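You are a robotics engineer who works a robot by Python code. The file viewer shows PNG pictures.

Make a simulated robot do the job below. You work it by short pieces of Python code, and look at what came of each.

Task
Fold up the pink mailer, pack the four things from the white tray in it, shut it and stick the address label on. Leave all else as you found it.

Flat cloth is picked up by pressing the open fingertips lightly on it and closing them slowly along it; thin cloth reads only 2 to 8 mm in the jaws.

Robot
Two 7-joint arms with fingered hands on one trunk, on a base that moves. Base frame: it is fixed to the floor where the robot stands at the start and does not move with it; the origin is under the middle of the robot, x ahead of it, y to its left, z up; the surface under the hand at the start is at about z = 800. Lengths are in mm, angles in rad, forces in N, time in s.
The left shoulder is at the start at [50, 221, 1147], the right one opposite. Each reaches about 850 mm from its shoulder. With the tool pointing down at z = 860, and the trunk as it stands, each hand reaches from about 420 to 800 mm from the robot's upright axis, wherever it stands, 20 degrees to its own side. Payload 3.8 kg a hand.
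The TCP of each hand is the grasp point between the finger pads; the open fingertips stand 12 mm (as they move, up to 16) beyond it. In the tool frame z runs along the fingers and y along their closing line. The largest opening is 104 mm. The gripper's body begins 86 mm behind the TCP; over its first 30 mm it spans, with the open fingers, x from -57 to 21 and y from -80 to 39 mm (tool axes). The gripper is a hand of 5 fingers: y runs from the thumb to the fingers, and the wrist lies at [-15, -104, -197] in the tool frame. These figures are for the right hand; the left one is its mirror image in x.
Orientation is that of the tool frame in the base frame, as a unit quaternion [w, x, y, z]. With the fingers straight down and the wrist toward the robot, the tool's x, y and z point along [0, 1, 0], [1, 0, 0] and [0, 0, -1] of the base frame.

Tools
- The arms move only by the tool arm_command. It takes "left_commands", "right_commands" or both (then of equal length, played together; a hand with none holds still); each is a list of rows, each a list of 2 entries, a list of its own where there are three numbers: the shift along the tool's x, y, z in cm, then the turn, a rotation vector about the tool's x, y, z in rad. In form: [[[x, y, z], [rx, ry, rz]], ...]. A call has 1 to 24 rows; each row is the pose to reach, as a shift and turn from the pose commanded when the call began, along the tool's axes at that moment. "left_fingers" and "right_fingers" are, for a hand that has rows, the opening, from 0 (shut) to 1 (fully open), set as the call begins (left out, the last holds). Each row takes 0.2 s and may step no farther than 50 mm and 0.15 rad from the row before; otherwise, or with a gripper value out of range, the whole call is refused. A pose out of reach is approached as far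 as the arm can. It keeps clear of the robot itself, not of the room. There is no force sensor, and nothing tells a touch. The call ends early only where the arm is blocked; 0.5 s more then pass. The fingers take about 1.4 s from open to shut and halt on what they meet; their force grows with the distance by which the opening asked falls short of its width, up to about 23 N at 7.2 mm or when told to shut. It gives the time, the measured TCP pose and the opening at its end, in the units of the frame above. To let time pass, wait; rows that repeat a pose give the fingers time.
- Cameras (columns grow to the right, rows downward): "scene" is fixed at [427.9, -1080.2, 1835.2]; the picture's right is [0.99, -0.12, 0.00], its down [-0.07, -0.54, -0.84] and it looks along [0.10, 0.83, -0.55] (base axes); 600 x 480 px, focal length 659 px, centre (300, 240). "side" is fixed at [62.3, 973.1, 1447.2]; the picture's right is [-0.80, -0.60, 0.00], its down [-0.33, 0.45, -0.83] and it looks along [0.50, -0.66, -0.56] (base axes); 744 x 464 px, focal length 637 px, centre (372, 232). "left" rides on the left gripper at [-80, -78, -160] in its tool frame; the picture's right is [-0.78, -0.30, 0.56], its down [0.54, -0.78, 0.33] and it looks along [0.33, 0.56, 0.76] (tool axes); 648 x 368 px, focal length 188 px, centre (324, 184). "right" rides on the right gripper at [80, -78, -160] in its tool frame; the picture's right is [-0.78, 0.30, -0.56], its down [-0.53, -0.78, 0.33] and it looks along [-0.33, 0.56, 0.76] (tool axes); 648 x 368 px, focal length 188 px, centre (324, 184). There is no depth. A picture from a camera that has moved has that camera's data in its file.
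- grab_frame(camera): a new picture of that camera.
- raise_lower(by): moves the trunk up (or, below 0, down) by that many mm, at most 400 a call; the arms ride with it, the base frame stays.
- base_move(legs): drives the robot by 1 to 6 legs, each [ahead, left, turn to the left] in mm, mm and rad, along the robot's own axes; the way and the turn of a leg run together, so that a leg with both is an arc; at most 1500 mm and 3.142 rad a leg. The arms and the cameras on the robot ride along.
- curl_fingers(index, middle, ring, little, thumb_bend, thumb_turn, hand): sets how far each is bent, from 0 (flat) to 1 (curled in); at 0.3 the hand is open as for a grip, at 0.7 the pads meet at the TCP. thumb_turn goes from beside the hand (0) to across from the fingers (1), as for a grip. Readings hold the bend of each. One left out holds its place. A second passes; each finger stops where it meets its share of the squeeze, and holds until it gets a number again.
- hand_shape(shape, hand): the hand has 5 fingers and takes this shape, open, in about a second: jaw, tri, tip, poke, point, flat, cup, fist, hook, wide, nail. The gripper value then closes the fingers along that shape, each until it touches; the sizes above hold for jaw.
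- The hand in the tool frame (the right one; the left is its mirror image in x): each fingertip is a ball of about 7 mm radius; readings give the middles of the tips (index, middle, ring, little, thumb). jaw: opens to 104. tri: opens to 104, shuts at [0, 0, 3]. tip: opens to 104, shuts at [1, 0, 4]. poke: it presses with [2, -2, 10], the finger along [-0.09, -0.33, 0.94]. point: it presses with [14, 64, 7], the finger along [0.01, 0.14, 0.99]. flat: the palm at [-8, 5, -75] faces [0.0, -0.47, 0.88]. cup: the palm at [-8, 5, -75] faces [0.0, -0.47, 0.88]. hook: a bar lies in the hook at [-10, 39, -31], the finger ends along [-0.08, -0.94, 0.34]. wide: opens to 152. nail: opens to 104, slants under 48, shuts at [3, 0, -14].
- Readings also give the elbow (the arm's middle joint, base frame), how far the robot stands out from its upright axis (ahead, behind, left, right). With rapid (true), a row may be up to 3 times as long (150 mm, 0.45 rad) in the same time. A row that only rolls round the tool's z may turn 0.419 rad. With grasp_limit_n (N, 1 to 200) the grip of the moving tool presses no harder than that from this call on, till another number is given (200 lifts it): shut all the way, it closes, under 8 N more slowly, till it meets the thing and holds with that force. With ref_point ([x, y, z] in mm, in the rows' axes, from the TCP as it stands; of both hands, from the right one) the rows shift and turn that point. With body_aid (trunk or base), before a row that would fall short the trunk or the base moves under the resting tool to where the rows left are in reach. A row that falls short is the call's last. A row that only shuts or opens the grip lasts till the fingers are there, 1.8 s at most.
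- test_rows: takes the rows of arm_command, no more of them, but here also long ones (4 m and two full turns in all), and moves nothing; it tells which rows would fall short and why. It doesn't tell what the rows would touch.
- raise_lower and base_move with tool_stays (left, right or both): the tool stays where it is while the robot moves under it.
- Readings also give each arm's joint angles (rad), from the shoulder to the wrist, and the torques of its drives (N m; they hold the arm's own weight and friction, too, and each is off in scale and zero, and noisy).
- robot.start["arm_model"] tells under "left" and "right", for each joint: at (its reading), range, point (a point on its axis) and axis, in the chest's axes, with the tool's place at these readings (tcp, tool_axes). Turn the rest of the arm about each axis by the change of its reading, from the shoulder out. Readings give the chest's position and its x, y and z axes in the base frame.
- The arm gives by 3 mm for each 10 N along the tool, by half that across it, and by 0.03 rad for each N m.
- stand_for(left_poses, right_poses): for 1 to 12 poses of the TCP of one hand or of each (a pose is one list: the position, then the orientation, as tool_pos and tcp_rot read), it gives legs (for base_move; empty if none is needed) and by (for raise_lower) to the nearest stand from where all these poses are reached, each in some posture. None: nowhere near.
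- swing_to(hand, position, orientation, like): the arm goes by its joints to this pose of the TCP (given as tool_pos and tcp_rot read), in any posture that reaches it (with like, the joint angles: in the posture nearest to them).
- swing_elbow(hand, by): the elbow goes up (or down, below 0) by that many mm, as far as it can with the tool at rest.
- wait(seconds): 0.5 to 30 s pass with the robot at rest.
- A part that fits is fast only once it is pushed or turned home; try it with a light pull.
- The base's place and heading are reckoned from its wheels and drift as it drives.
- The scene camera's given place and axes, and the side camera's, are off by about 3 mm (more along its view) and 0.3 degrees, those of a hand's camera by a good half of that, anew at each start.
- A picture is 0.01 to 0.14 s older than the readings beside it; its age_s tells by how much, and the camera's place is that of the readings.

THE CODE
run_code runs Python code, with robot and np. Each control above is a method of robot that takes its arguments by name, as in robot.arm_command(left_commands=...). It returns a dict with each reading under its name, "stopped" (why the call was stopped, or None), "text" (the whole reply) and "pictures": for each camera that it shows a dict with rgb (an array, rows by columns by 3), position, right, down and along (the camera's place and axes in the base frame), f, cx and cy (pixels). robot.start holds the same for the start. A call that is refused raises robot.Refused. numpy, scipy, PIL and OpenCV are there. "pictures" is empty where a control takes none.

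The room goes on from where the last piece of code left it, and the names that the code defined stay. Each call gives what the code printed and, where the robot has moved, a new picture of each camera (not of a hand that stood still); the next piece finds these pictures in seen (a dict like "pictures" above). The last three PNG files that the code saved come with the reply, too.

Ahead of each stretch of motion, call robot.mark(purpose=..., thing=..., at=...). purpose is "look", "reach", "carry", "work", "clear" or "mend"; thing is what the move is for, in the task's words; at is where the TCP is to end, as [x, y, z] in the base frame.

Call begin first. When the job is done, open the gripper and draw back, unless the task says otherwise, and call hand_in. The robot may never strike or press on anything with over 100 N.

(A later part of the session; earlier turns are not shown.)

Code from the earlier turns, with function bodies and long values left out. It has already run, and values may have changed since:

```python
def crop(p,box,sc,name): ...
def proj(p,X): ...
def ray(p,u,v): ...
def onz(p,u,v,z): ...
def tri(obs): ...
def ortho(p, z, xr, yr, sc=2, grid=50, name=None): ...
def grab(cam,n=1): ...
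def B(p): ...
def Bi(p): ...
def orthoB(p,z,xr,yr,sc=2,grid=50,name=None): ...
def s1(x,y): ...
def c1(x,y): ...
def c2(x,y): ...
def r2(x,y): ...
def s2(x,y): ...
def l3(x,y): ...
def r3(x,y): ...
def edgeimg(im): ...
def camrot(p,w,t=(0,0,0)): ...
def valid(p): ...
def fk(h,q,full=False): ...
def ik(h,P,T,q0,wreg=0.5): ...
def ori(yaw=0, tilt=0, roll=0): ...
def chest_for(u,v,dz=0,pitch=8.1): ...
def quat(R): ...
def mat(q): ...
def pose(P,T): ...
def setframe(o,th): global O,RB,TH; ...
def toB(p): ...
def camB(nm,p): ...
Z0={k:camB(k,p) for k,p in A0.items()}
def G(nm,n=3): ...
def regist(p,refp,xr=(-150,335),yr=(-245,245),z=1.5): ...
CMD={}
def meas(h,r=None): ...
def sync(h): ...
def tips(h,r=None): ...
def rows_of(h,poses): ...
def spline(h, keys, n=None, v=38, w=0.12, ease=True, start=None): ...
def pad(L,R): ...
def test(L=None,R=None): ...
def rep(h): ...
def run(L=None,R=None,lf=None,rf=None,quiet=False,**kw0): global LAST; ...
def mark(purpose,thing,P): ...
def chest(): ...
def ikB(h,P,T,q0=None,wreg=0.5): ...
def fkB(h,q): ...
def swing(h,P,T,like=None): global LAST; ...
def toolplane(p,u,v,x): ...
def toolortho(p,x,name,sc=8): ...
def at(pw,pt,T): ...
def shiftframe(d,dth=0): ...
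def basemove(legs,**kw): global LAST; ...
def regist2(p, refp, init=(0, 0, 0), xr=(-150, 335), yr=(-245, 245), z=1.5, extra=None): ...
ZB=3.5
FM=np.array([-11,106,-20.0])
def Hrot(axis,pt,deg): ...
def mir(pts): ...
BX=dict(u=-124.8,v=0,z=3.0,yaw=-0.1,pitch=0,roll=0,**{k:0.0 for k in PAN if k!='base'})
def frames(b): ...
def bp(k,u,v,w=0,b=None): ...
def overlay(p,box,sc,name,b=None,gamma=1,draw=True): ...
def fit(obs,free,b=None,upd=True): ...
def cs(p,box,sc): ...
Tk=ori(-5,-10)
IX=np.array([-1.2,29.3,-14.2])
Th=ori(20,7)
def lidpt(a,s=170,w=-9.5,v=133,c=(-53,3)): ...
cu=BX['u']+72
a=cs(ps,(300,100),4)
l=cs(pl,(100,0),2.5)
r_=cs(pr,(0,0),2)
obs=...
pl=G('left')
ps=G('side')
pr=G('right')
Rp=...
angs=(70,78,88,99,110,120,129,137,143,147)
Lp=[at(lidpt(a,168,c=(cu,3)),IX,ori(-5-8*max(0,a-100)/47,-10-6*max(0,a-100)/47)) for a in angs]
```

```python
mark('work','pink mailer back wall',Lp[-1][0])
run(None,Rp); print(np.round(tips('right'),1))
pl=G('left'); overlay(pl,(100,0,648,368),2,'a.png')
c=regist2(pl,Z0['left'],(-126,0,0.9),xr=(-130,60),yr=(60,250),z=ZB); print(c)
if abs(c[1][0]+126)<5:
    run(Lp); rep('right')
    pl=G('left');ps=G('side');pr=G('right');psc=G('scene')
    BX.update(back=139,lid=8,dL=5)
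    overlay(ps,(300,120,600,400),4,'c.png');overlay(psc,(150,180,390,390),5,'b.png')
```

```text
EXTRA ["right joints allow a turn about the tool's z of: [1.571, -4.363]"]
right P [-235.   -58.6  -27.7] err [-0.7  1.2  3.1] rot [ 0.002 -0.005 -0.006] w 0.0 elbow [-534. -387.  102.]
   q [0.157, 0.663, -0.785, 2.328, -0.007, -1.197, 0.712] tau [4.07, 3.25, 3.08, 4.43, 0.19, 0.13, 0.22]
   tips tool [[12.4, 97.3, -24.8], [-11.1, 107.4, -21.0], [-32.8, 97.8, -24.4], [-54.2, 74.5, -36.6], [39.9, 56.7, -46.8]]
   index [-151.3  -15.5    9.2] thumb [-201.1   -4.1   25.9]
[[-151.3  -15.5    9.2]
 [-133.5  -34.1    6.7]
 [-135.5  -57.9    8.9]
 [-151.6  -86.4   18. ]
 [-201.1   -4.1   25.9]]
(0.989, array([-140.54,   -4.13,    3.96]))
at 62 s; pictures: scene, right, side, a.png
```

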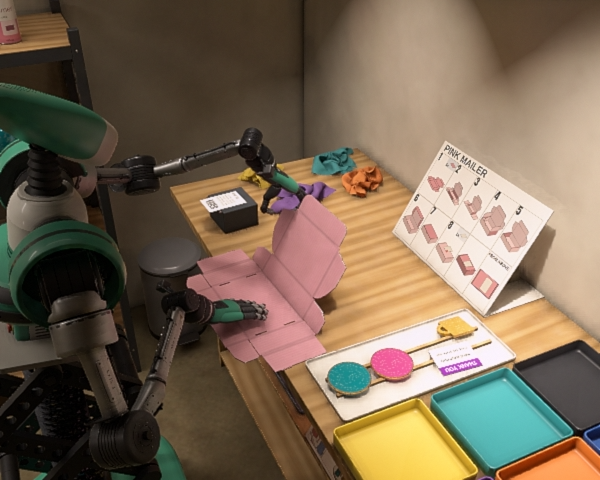

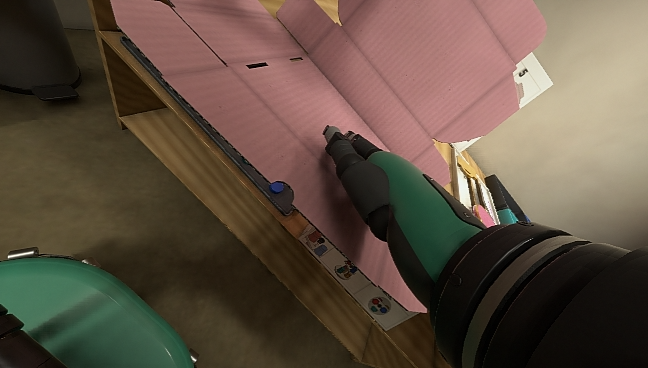

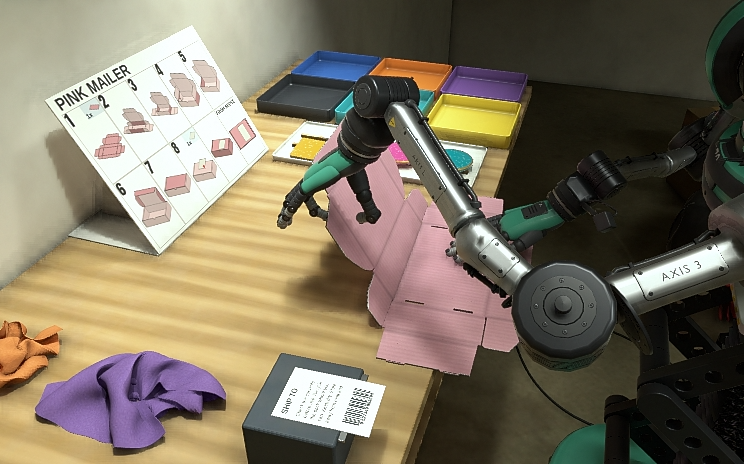

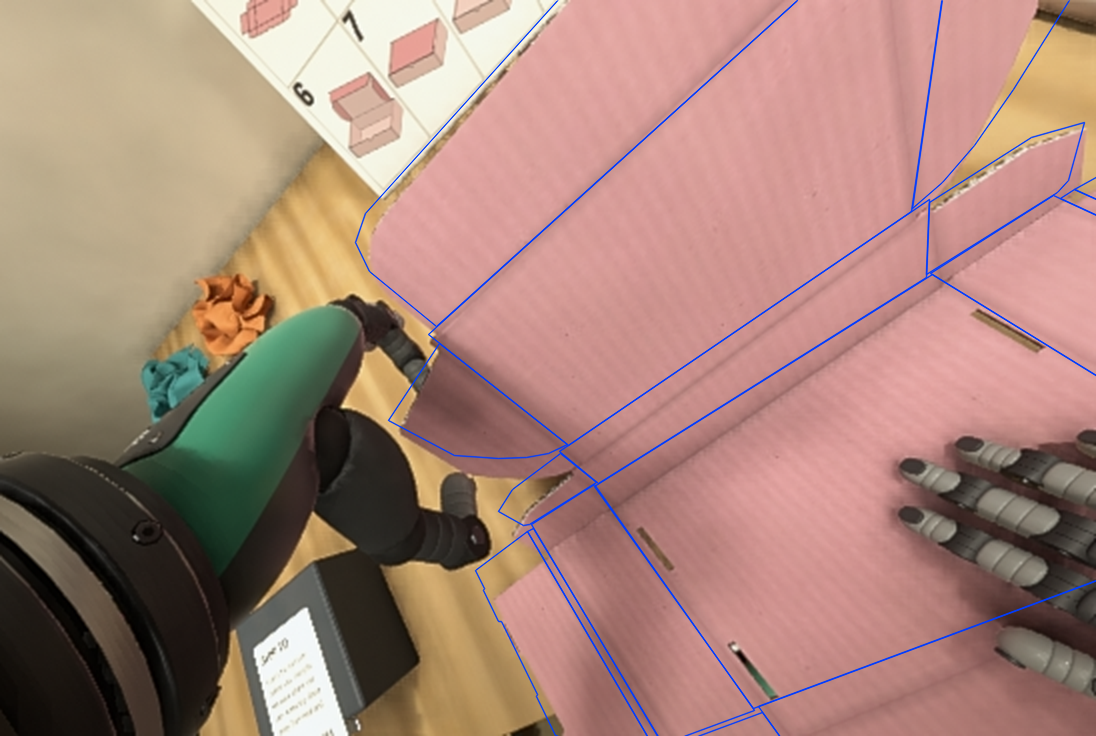

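```python
pl=G('left');ps=G('side');pr=G('right');psc=G('scene')
l=cs(pl,(100,0),2);r_=cs(pr,(0,0),1);a=cs(ps,(0,0),1)
obs=[l(656,548,'base',38,110),l(753,671,'base',-38,110),l(1008,329,'base',38,-110),l(400,430,'dL',247,155),l(432,331,'lid',270,105),l(1087,126,'eBR',113,-180),l(493,598,'iL',66,240),l(575,472,'lid',132,106),
 r_(257.5,65.5,'base',-38,110),r_(296,59,'base',38,110),r_(519,109,'dR',247,-155),a(413.5,302.5,'base',38,110),a(462,311.5,'base',-38,110),a(376,359,'iL',66,240),a(470,375.5,'iL',-66,240)]
fit(obs,['u','v','yaw','back','lid','dL'])
print('index in flap coords',np.linalg.inv(frames(BX)['dL'])@np.r_[tips('left')[0],1])
def lidpt2(a,s=168,w=-9.5,v=132):
    b=dict(BX,back=a,lid=0); return bp('back',72+s,v,w,b)
angs=(62,68,78,88,99,110,120,129,137,143,147)
ss=[174,170]+[168]*9
Lp=[at(lidpt2(a,s),IX,ori(-5-8*max(0,a-100)/47,-10-8*max(0,a-100)/47)) for a,s in zip(angs,ss)]
print(tips('left')[0],lidpt2(62,174))
test(Lp)
```

```text
{'u': -139.2, 'v': -4.8, 'yaw': 3.8, 'back': 59.1, 'lid': -3.5, 'dL': 7.9} res [-0.7, 0.0, -0.5, -0.5, -0.5, -0.0, -1.0, 0.2, -0.8, 2.3, 0.4, 0.4, -0.3, 1.0, 3.3, -2.8, -0.3, 0.7, 0.3, 1.2, -1.6, 0.7, 1.0, 0.4, 0.9, 0.0, -0.7, -1.6, -1.3, 0.7]
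index in flap coords [250.51737669 127.48521116  -4.61242839   1.        ]
[ 23.04028986 134.03245597 151.45472958] [ 13.89746625 137.5335378  152.17290131]
every row is in reach
left fingertips at the last pose, as now bent (base frame): [[361.0, 313.0, 902.0], [413.0, 330.0, 876.0], [408.0, 349.0, 883.0], [398.0, 367.0, 903.0], [304.0, 309.0, 922.0]]
at 62 s; pictures: scene, side
```

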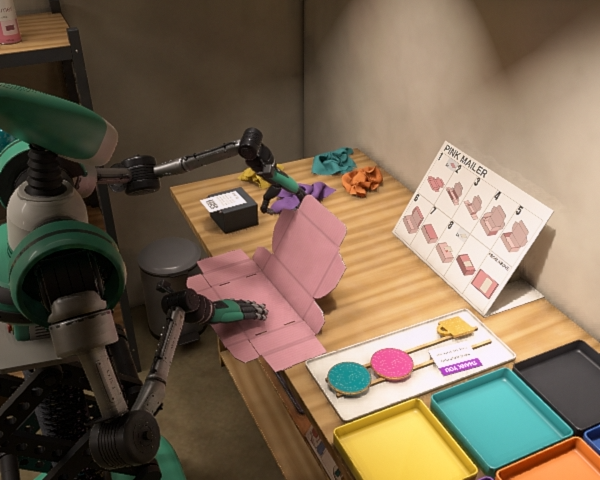

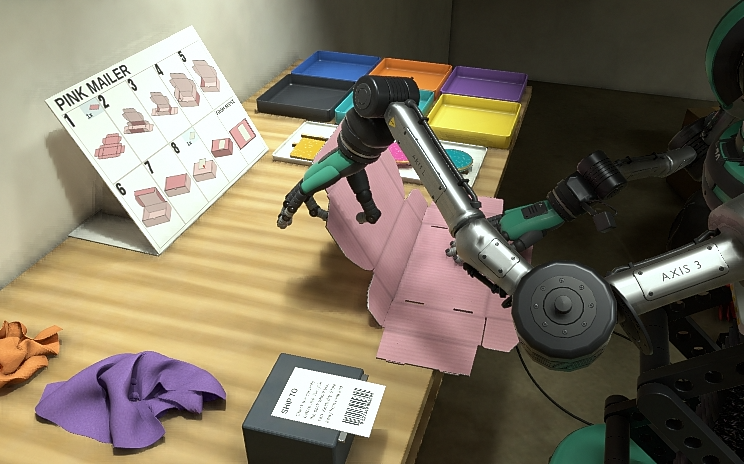

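```python
angs=(57,59,66,77,88,99,110,120,129,137,143,147)
ss=[173,168]+[168]*10
Lp=[at(lidpt2(a,s,w=-8),IX,ori(-5-8*max(0,a-100)/47,-10-8*max(0,a-100)/47)) for a,s in zip(angs,ss)]
mark('work','pink mailer back wall',Lp[-1][0])
run(Lp); rep('right')
pl=G('left');ps=G('side');pr=G('right');psc=G('scene')
BX.update(back=139,lid=8,dL=5)
overlay(ps,(300,120,600,400),4,'c.png');overlay(psc,(150,180,390,390),5,'b.png');overlay(pl,(100,0,648,368),2,'a.png')
```

```text
EXTRA ["left joints allow a turn about the tool's z of: [3.84, -2.443]"]
left P [-243.   130.4   98.7] err [ 0.4 -0.6  1.9] rot [-0.004  0.003 -0.003] w 44.4 elbow [-417.  429.  200.]
   q [0.796, 0.867, -0.754, 2.37, 0.927, -1.765, 0.878] tau [10.17, 1.5, 3.47, 2.91, -0.01, 0.17, 0.05]
   tips tool [[-0.9, 29.7, -13.7], [11.3, 88.9, -5.2], [31.5, 84.1, -10.9], [49.2, 68.5, -28.1], [-1.1, -29.9, -15.6]]
   index [-211.5  122.2  102.5] thumb [-266.1  134.8  122.8]
right P [-234.7  -57.9  -27.1] err [-0.3  1.9  3.7] rot [ 0.009 -0.009 -0.001] w 0.0 elbow [-532. -388.  106.]
   q [0.155, 0.665, -0.785, 2.325, -0.012, -1.185, 0.712] tau [3.72, 3.6, 2.86, 3.59, 0.19, -0.22, 0.28]
   tips tool [[12.4, 97.3, -24.8], [-10.6, 106.2, -19.9], [-34.1, 96.8, -23.1], [-54.2, 74.5, -36.6], [39.9, 56.7, -46.8]]
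   index [-151.3  -14.7   10.5] thumb [-201.2   -3.6   27. ]
at 65 s; pictures: scene, left, side, c.png, b.png, a.png
```

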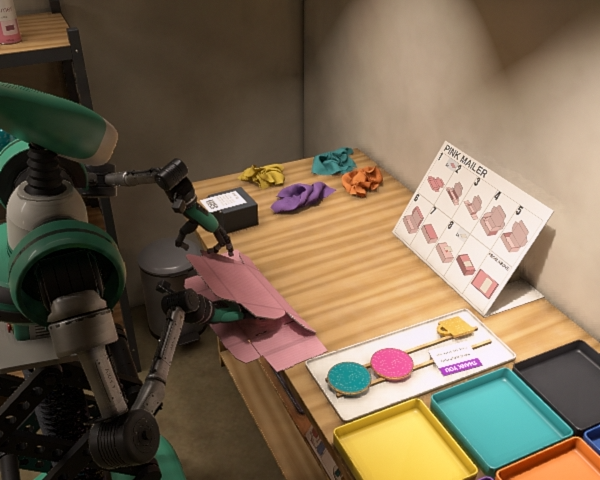

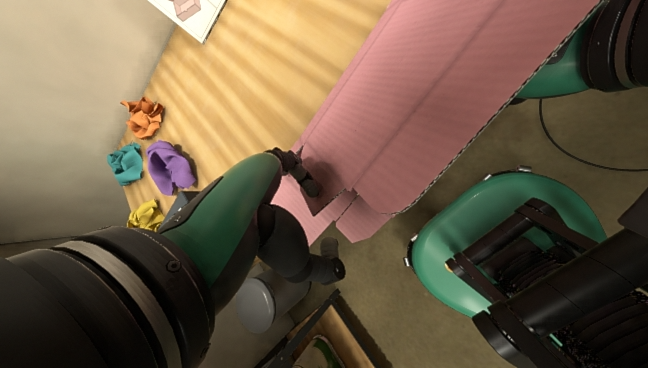

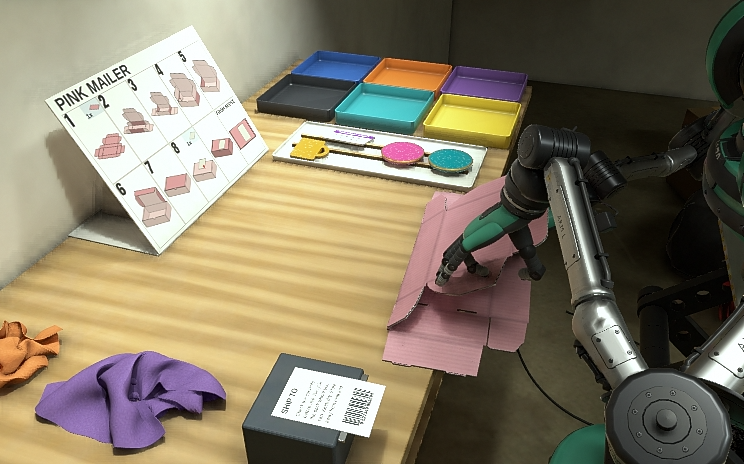

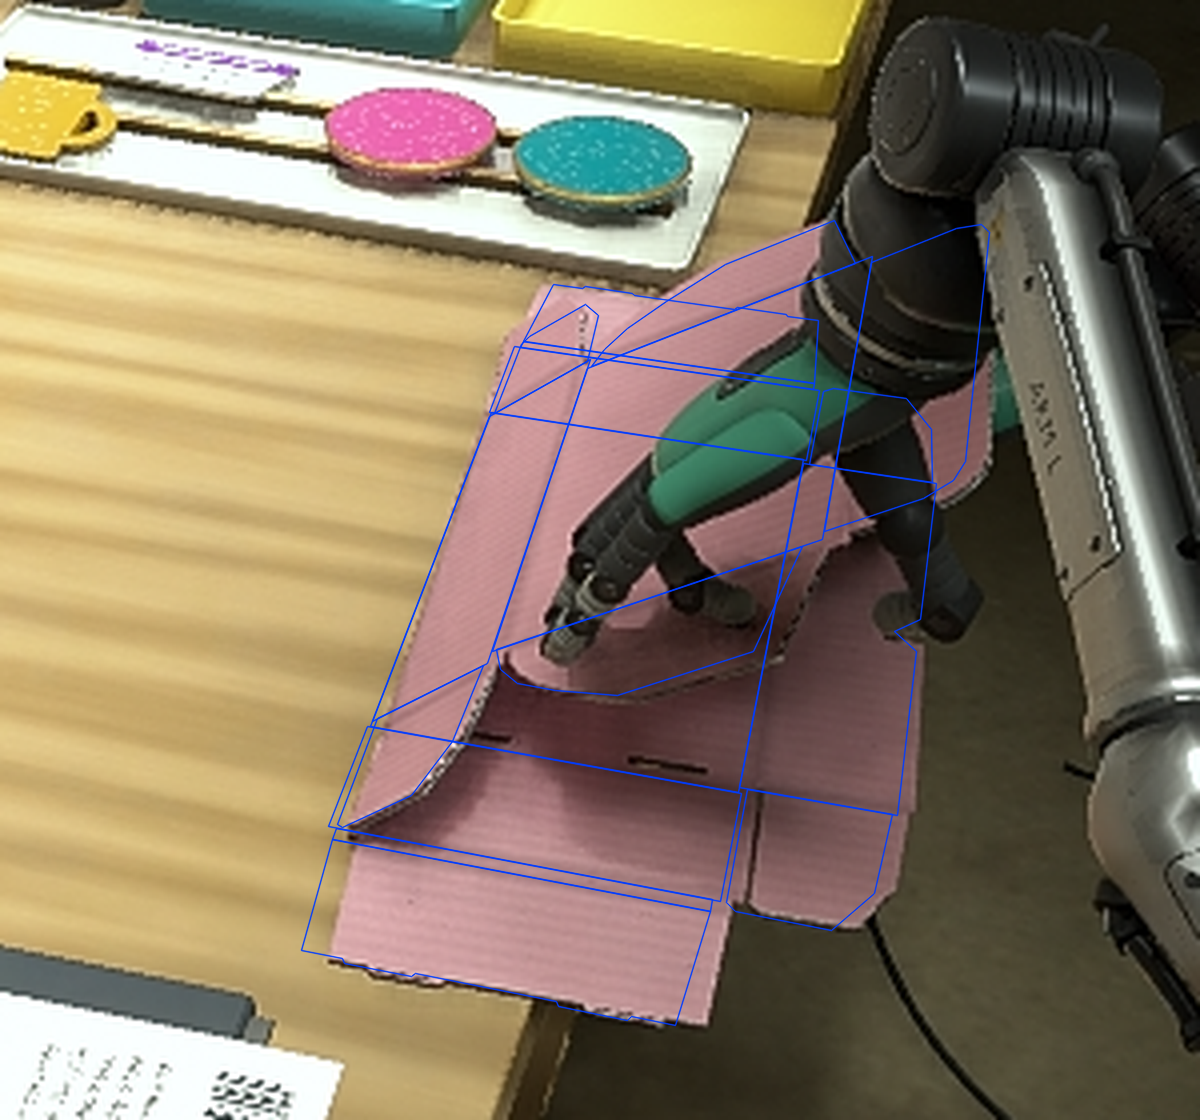

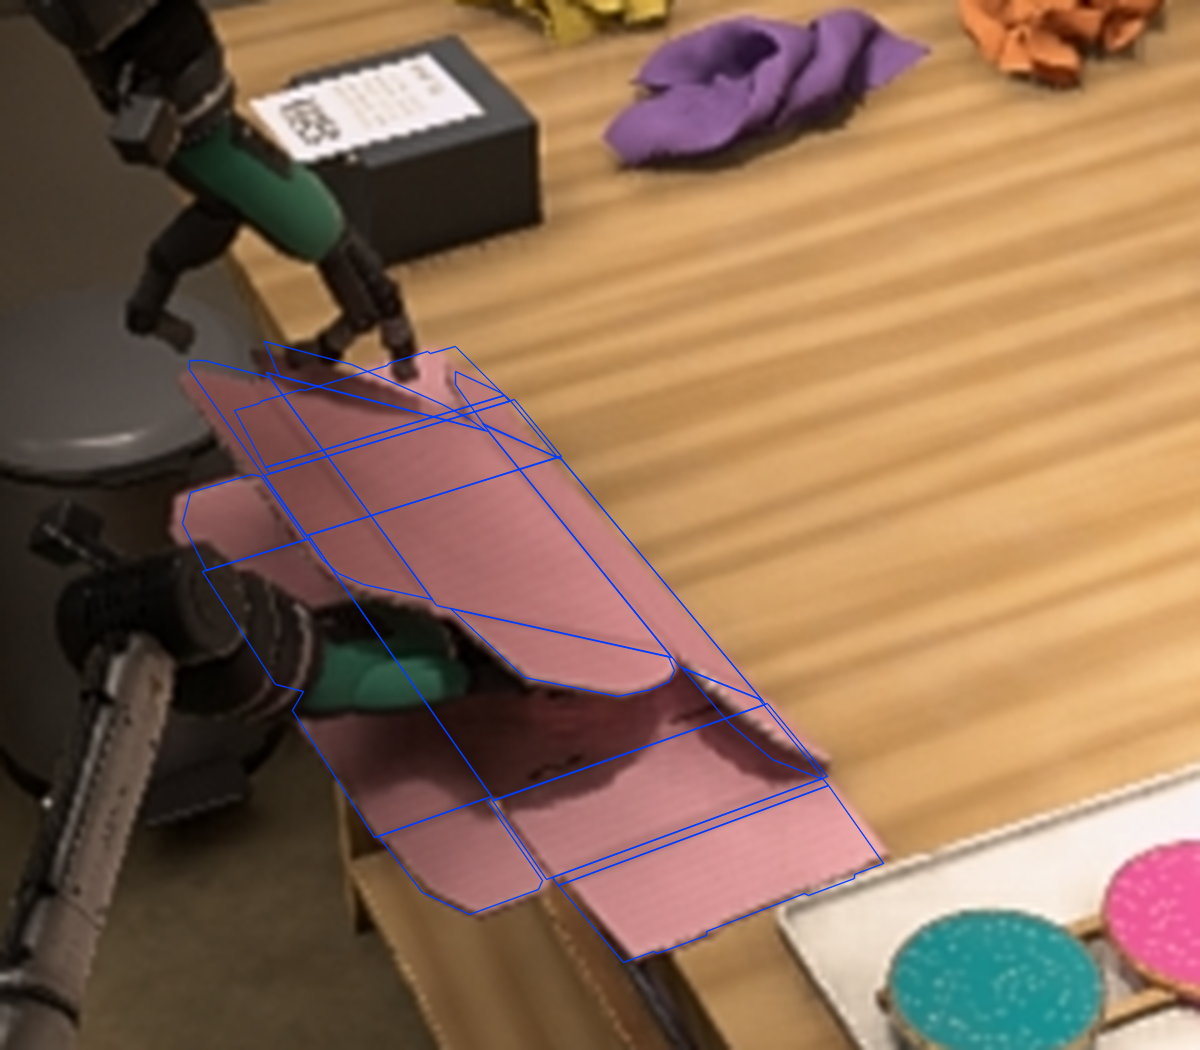

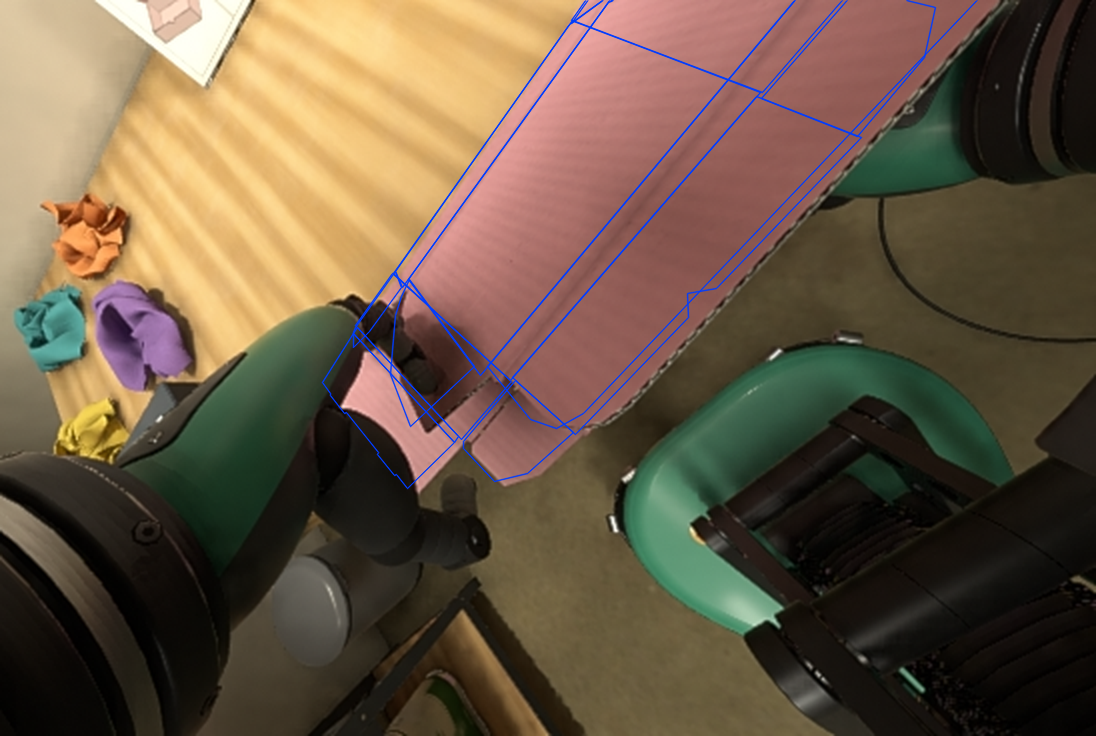

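```python
BX.update(u=-141.5,v=-5,yaw=5.8)
angs=(143,135,124,112,100,92,87,85)
Lp=[at(lidpt2(a,168,w=-8),IX,ori(-5-8*max(0,a-100)/47,-10-8*max(0,a-100)/47)) for a in angs]
mark('clear','pink mailer back wall',Lp[-1][0])
run(Lp); rep('right')
pl=G('left');ps=G('side');pr=G('right');psc=G('scene')
BX.update(back=82,lid=3,dL=0)
overlay(ps,(280,100,580,400),4,'c.png');overlay(pr,(0,0,648,368),2,'b.png');overlay(pl,(100,0,648,368),2.5,'a.png')
```

```text
EXTRA ["left joints allow a turn about the tool's z of: [2.443, -2.443]"]
left P [-91.8 139.5 161.3] err [ 0.  -0.4  0.5] rot [-0.003  0.003 -0.007] w 44.1 elbow [-350.  389.  233.]
   q [1.117, 0.693, -0.791, 1.92, 0.881, -1.719, 0.763] tau [15.02, 1.02, 4.86, 2.91, -0.84, 0.47, 0.13]
   tips tool [[-0.7, 29.4, -14.2], [11.3, 88.9, -5.2], [31.5, 84.1, -10.9], [49.2, 68.5, -28.1], [-1.1, -29.9, -15.6]]
   index [-60.5 135.8 170.1] thumb [-118.4  140.9  181.9]
right P [-234.5  -57.9  -26.8] err [-0.1  1.9  4. ] rot [ 0.009 -0.012 -0.001] w 0.0 elbow [-532. -388.  106.]
   q [0.154, 0.665, -0.785, 2.325, -0.014, -1.183, 0.714] tau [3.86, 3.53, 2.58, 3.56, 0.35, -0.3, 0.22]
   tips tool [[12.4, 97.3, -24.8], [-10.8, 105.5, -20.1], [-31.9, 96.9, -24.6], [-54.2, 74.5, -36.6], [39.9, 56.7, -46.8]]
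   index [-151.2  -14.6   11. ] thumb [-201.1   -3.6   27.4]
at 67 s; pictures: scene, left, side, c.png, b.png, a.png
```

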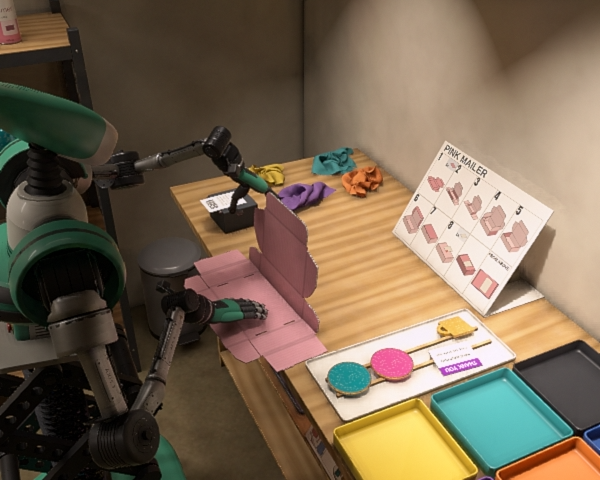

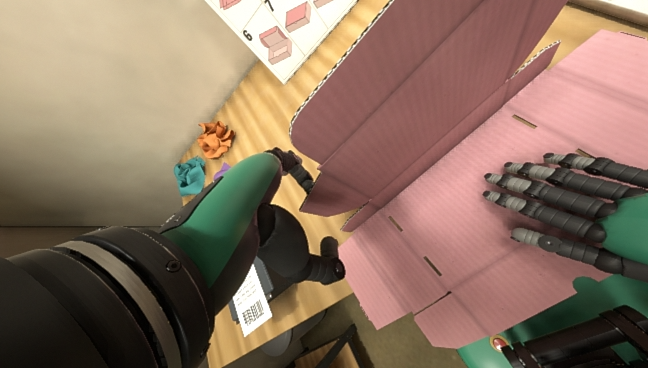

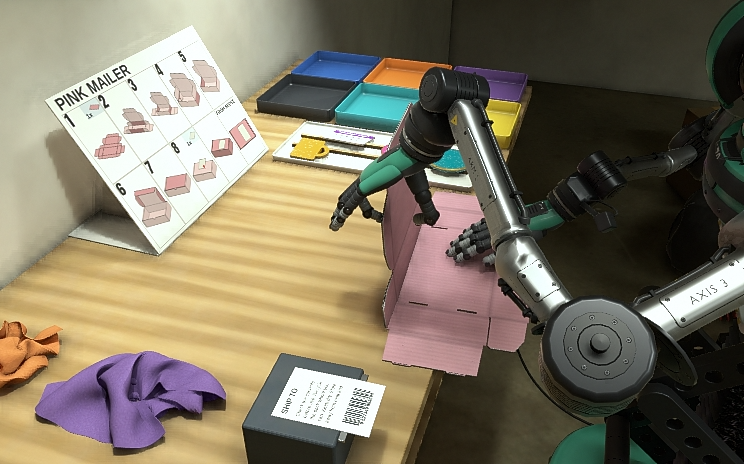

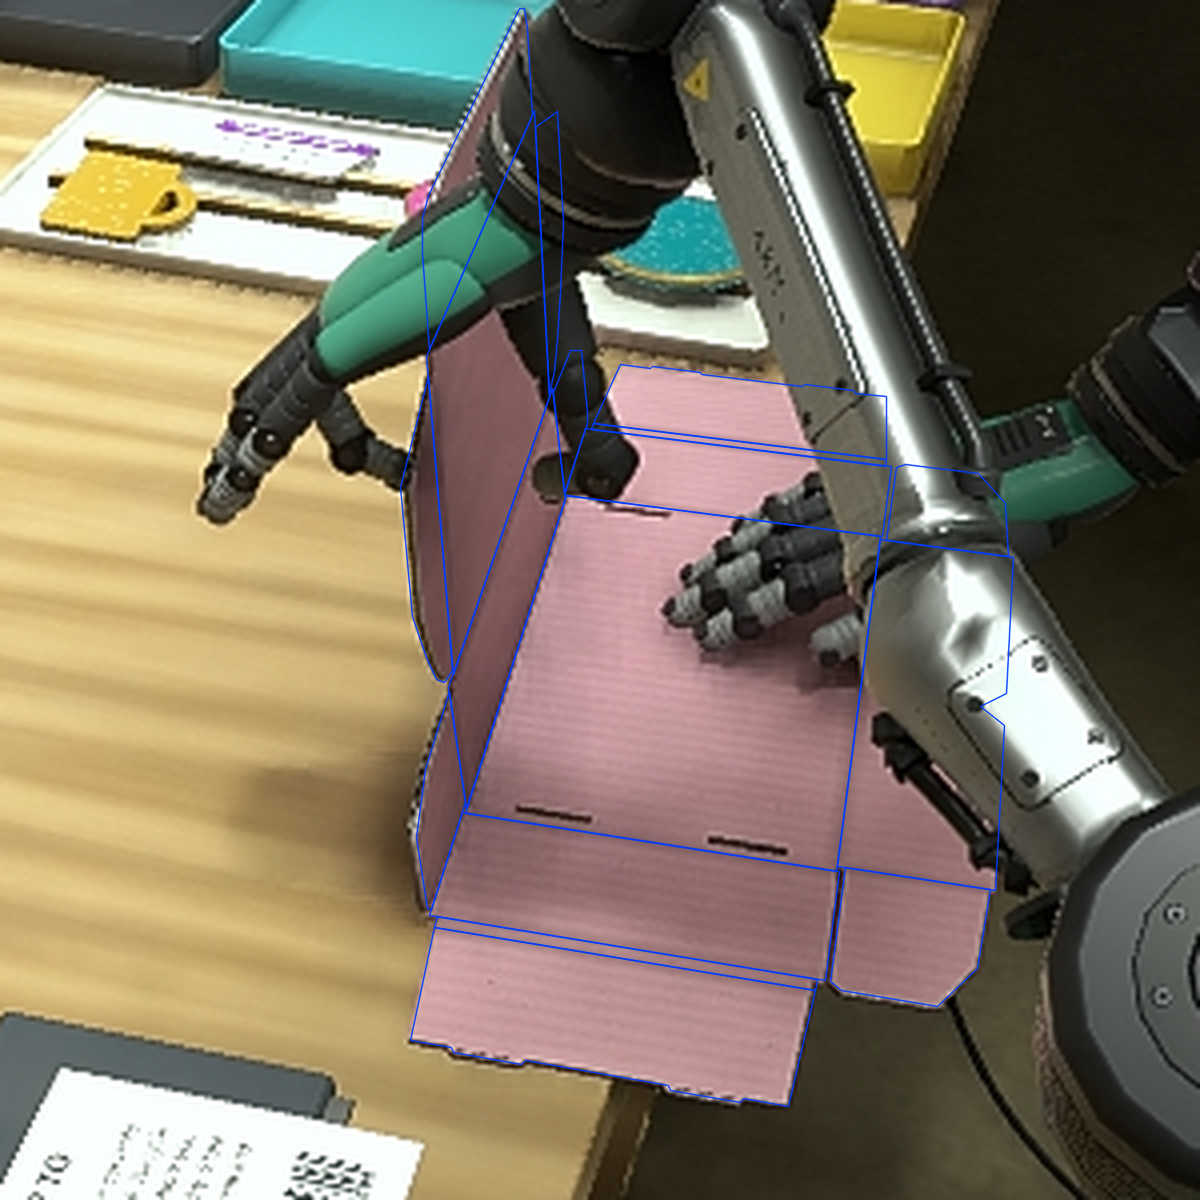

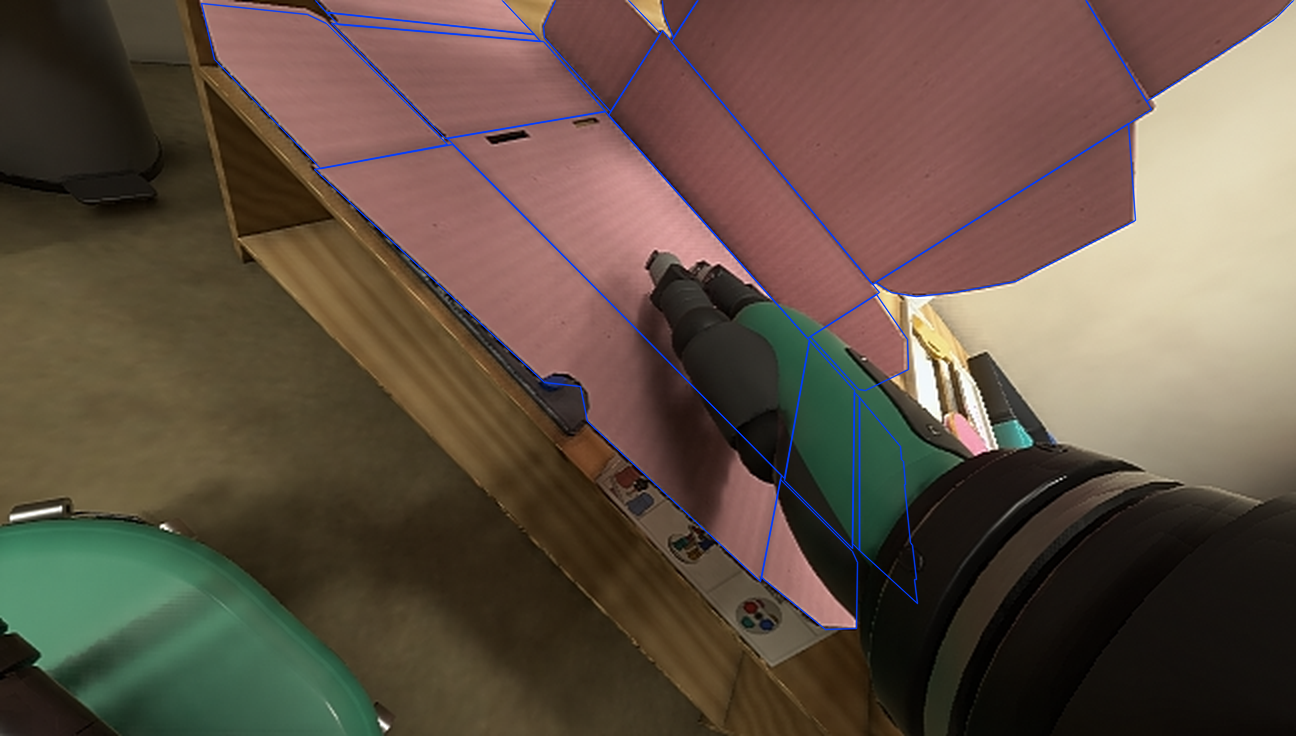

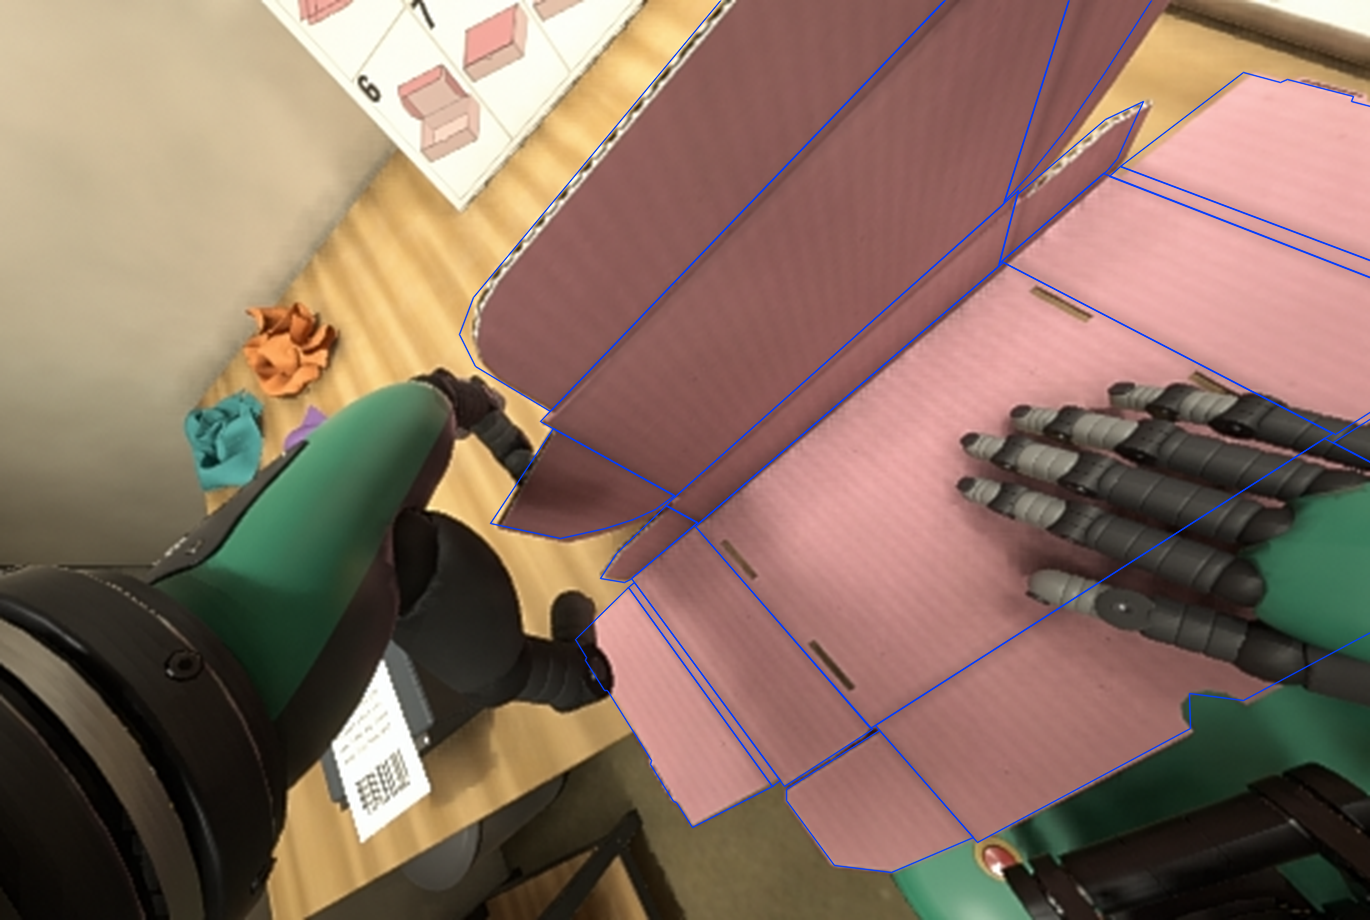

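```python
angs=(82,76,70,66,65)
Lp=[at(lidpt2(a,168,w=-8),IX,Tk) for a in angs]
run(Lp)
pl=G('left');ps=G('side');pr=G('right');psc=G('scene')
BX.update(back=64,lid=1,dL=0)
overlay(ps,(250,100,550,400),4,'c.png');overlay(pr,(0,0,648,368),2,'b.png');overlay(pl,(100,0,648,368),2.5,'a.png')
```

```text
EXTRA ["left joints allow a turn about the tool's z of: [1.92, -2.094]"]
left P [-38.4 145.7 142.3] err [-1.9  0.2 -0.7] rot [-0.005  0.002 -0.007] w 43.9 elbow [-335.  369.  233.]
   q [1.159, 0.611, -0.822, 1.684, 0.836, -1.618, 0.644] tau [16.1, 1.0, 5.06, 3.59, -0.8, 0.57, 0.16]
   tips tool [[-0.7, 29.4, -14.2], [11.3, 88.9, -5.2], [31.5, 84.1, -10.9], [49.2, 68.5, -28.1], [-1.1, -29.9, -15.6]]
   index [ -7.2 142.1 151.1] thumb [-65.1 147.2 162.9]
at 68 s; pictures: scene, left, side, c.png, b.png, a.png
```

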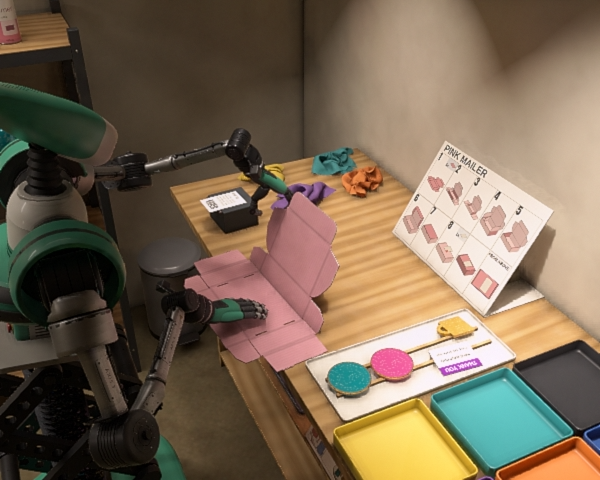

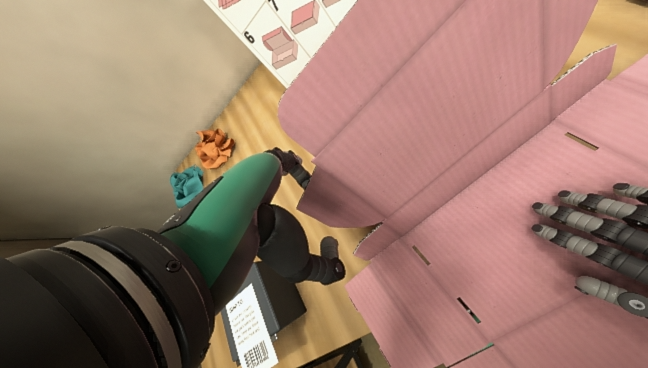

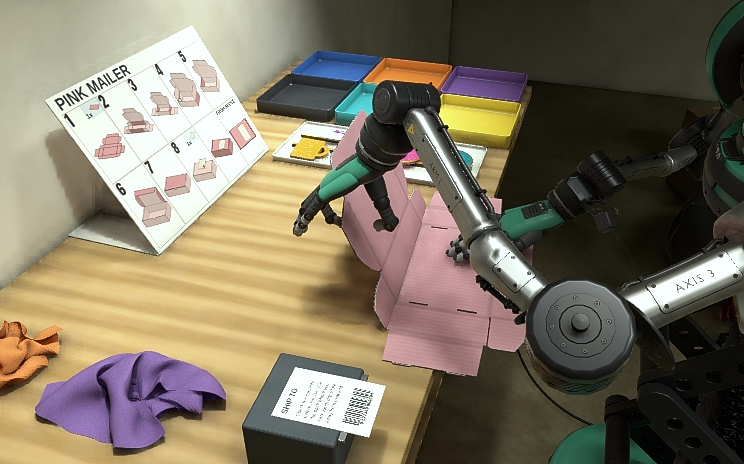

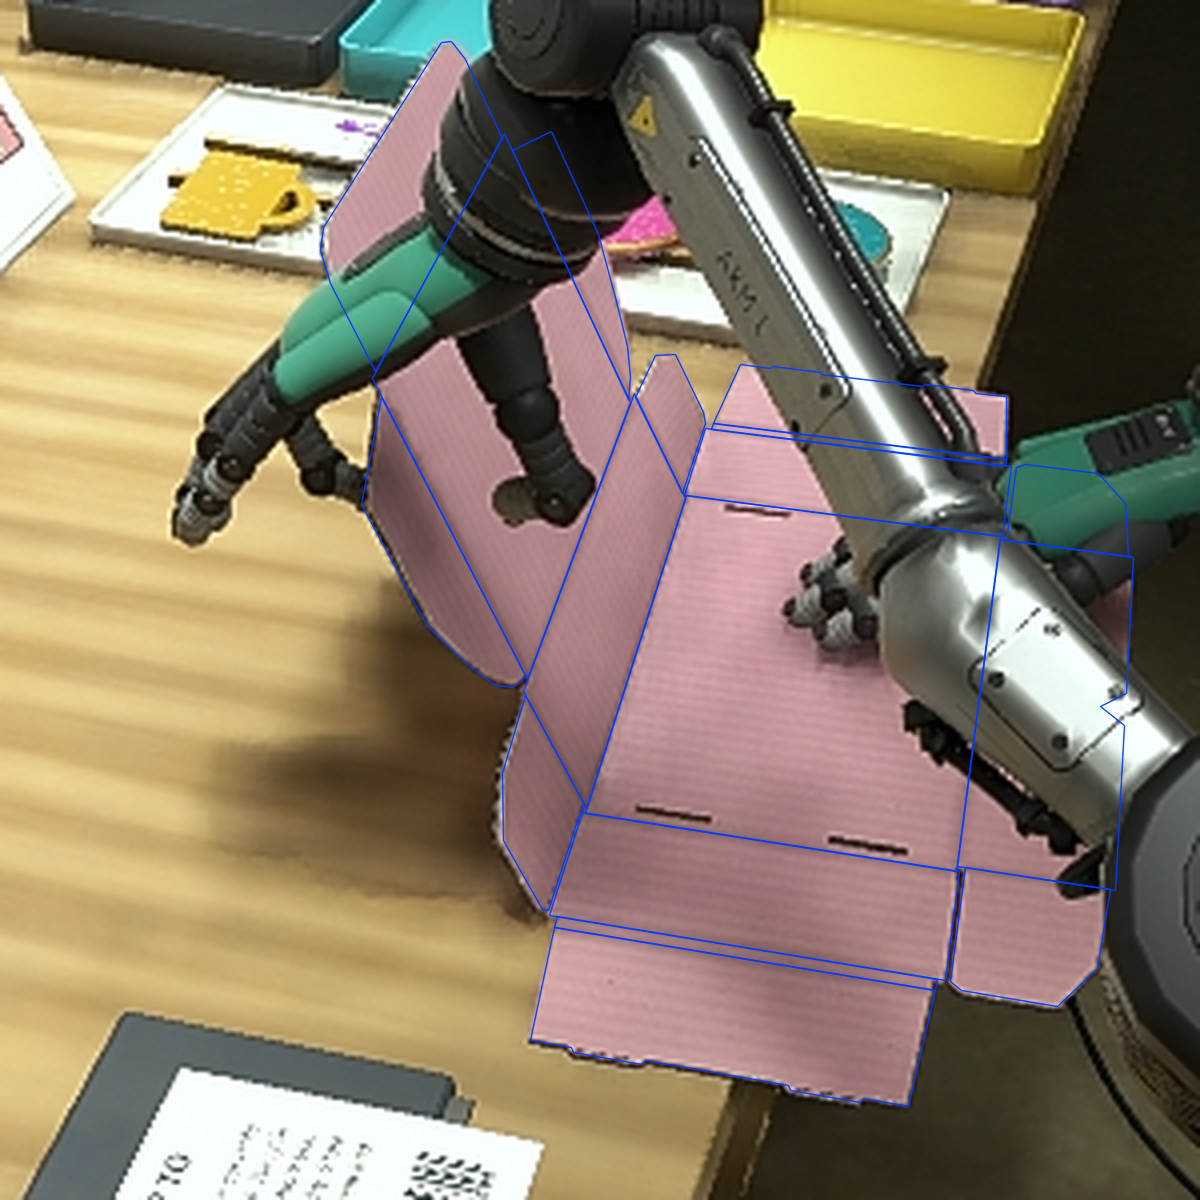

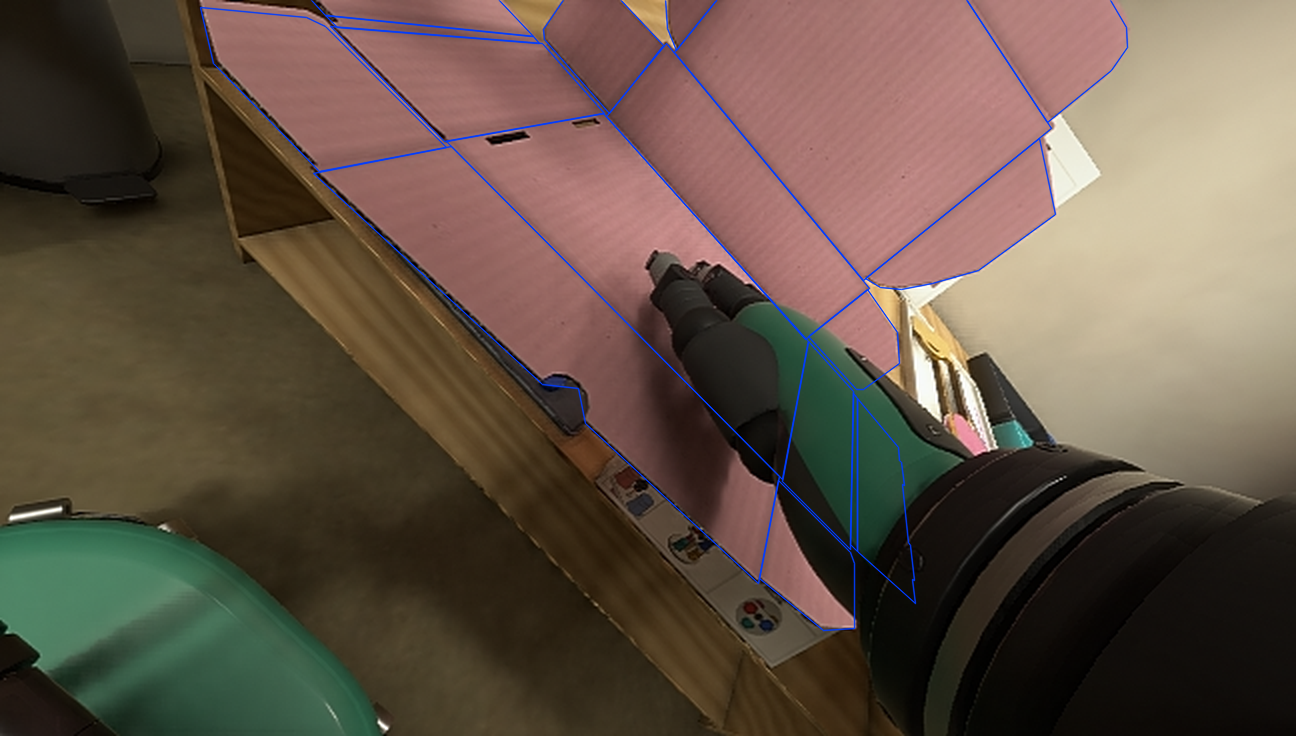

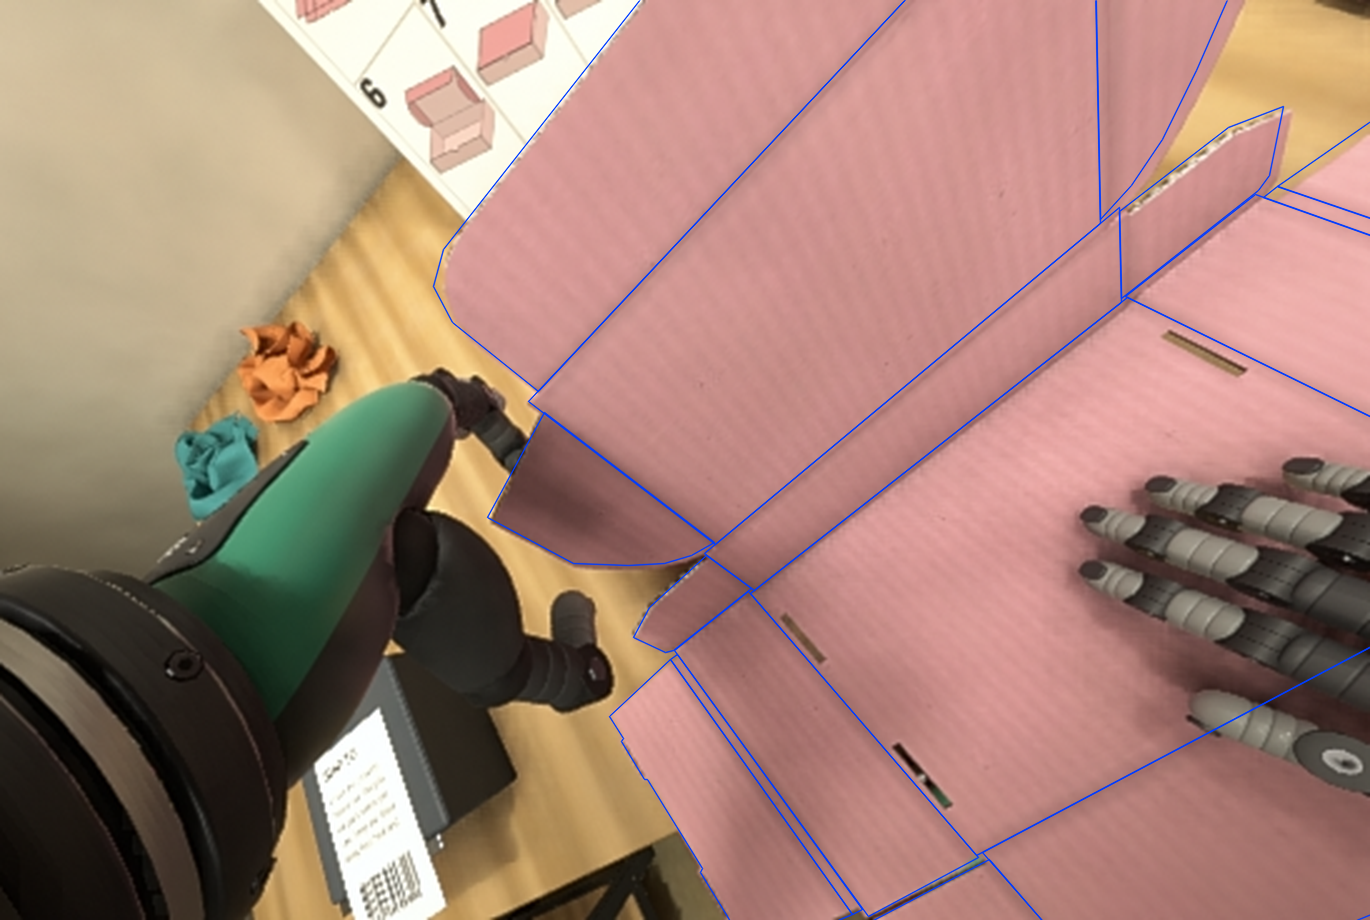

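```python
PK=np.array([2.1,0.5,3.0])
Th=ori(62,10)
hold=bp('iR',30,-221); print(hold)
CMD['right']=(CMD['right'][0]+[0,1.9,2.0],CMD['right'][1])
Rp=spline('right',[at([-137,-36,24],FM,ori(21,6)),at([-140,-90,45],FM,ori(38,6)),(np.r_[hold[:2],45],Th)],v=36)
print(len(Rp),[np.round(P+T@FM) for P,T in Rp]); test(None,Rp)
```

```text
[ -89.32013706 -221.83694774    3.        ]
10 [array([-137.,  -35.,   20.]), array([-139.,  -44.,   32.]), array([-140.,  -68.,   39.]), array([-140.,  -89.,   45.]), array([-135., -103.,   53.]), array([-121., -115.,   60.]), array([ -99., -125.,   68.]), array([ -72., -133.,   75.]), array([ -46., -137.,   80.]), array([ -32., -138.,   83.])]
every row is in reach
right fingertips at the last pose, as now bent (base frame): [[588.0, 113.0, 882.0], [612.0, 119.0, 877.0], [631.0, 106.0, 880.0], [650.0, 78.0, 888.0], [553.0, 76.0, 897.0]]
at 68 s; pictures: scene, side
```

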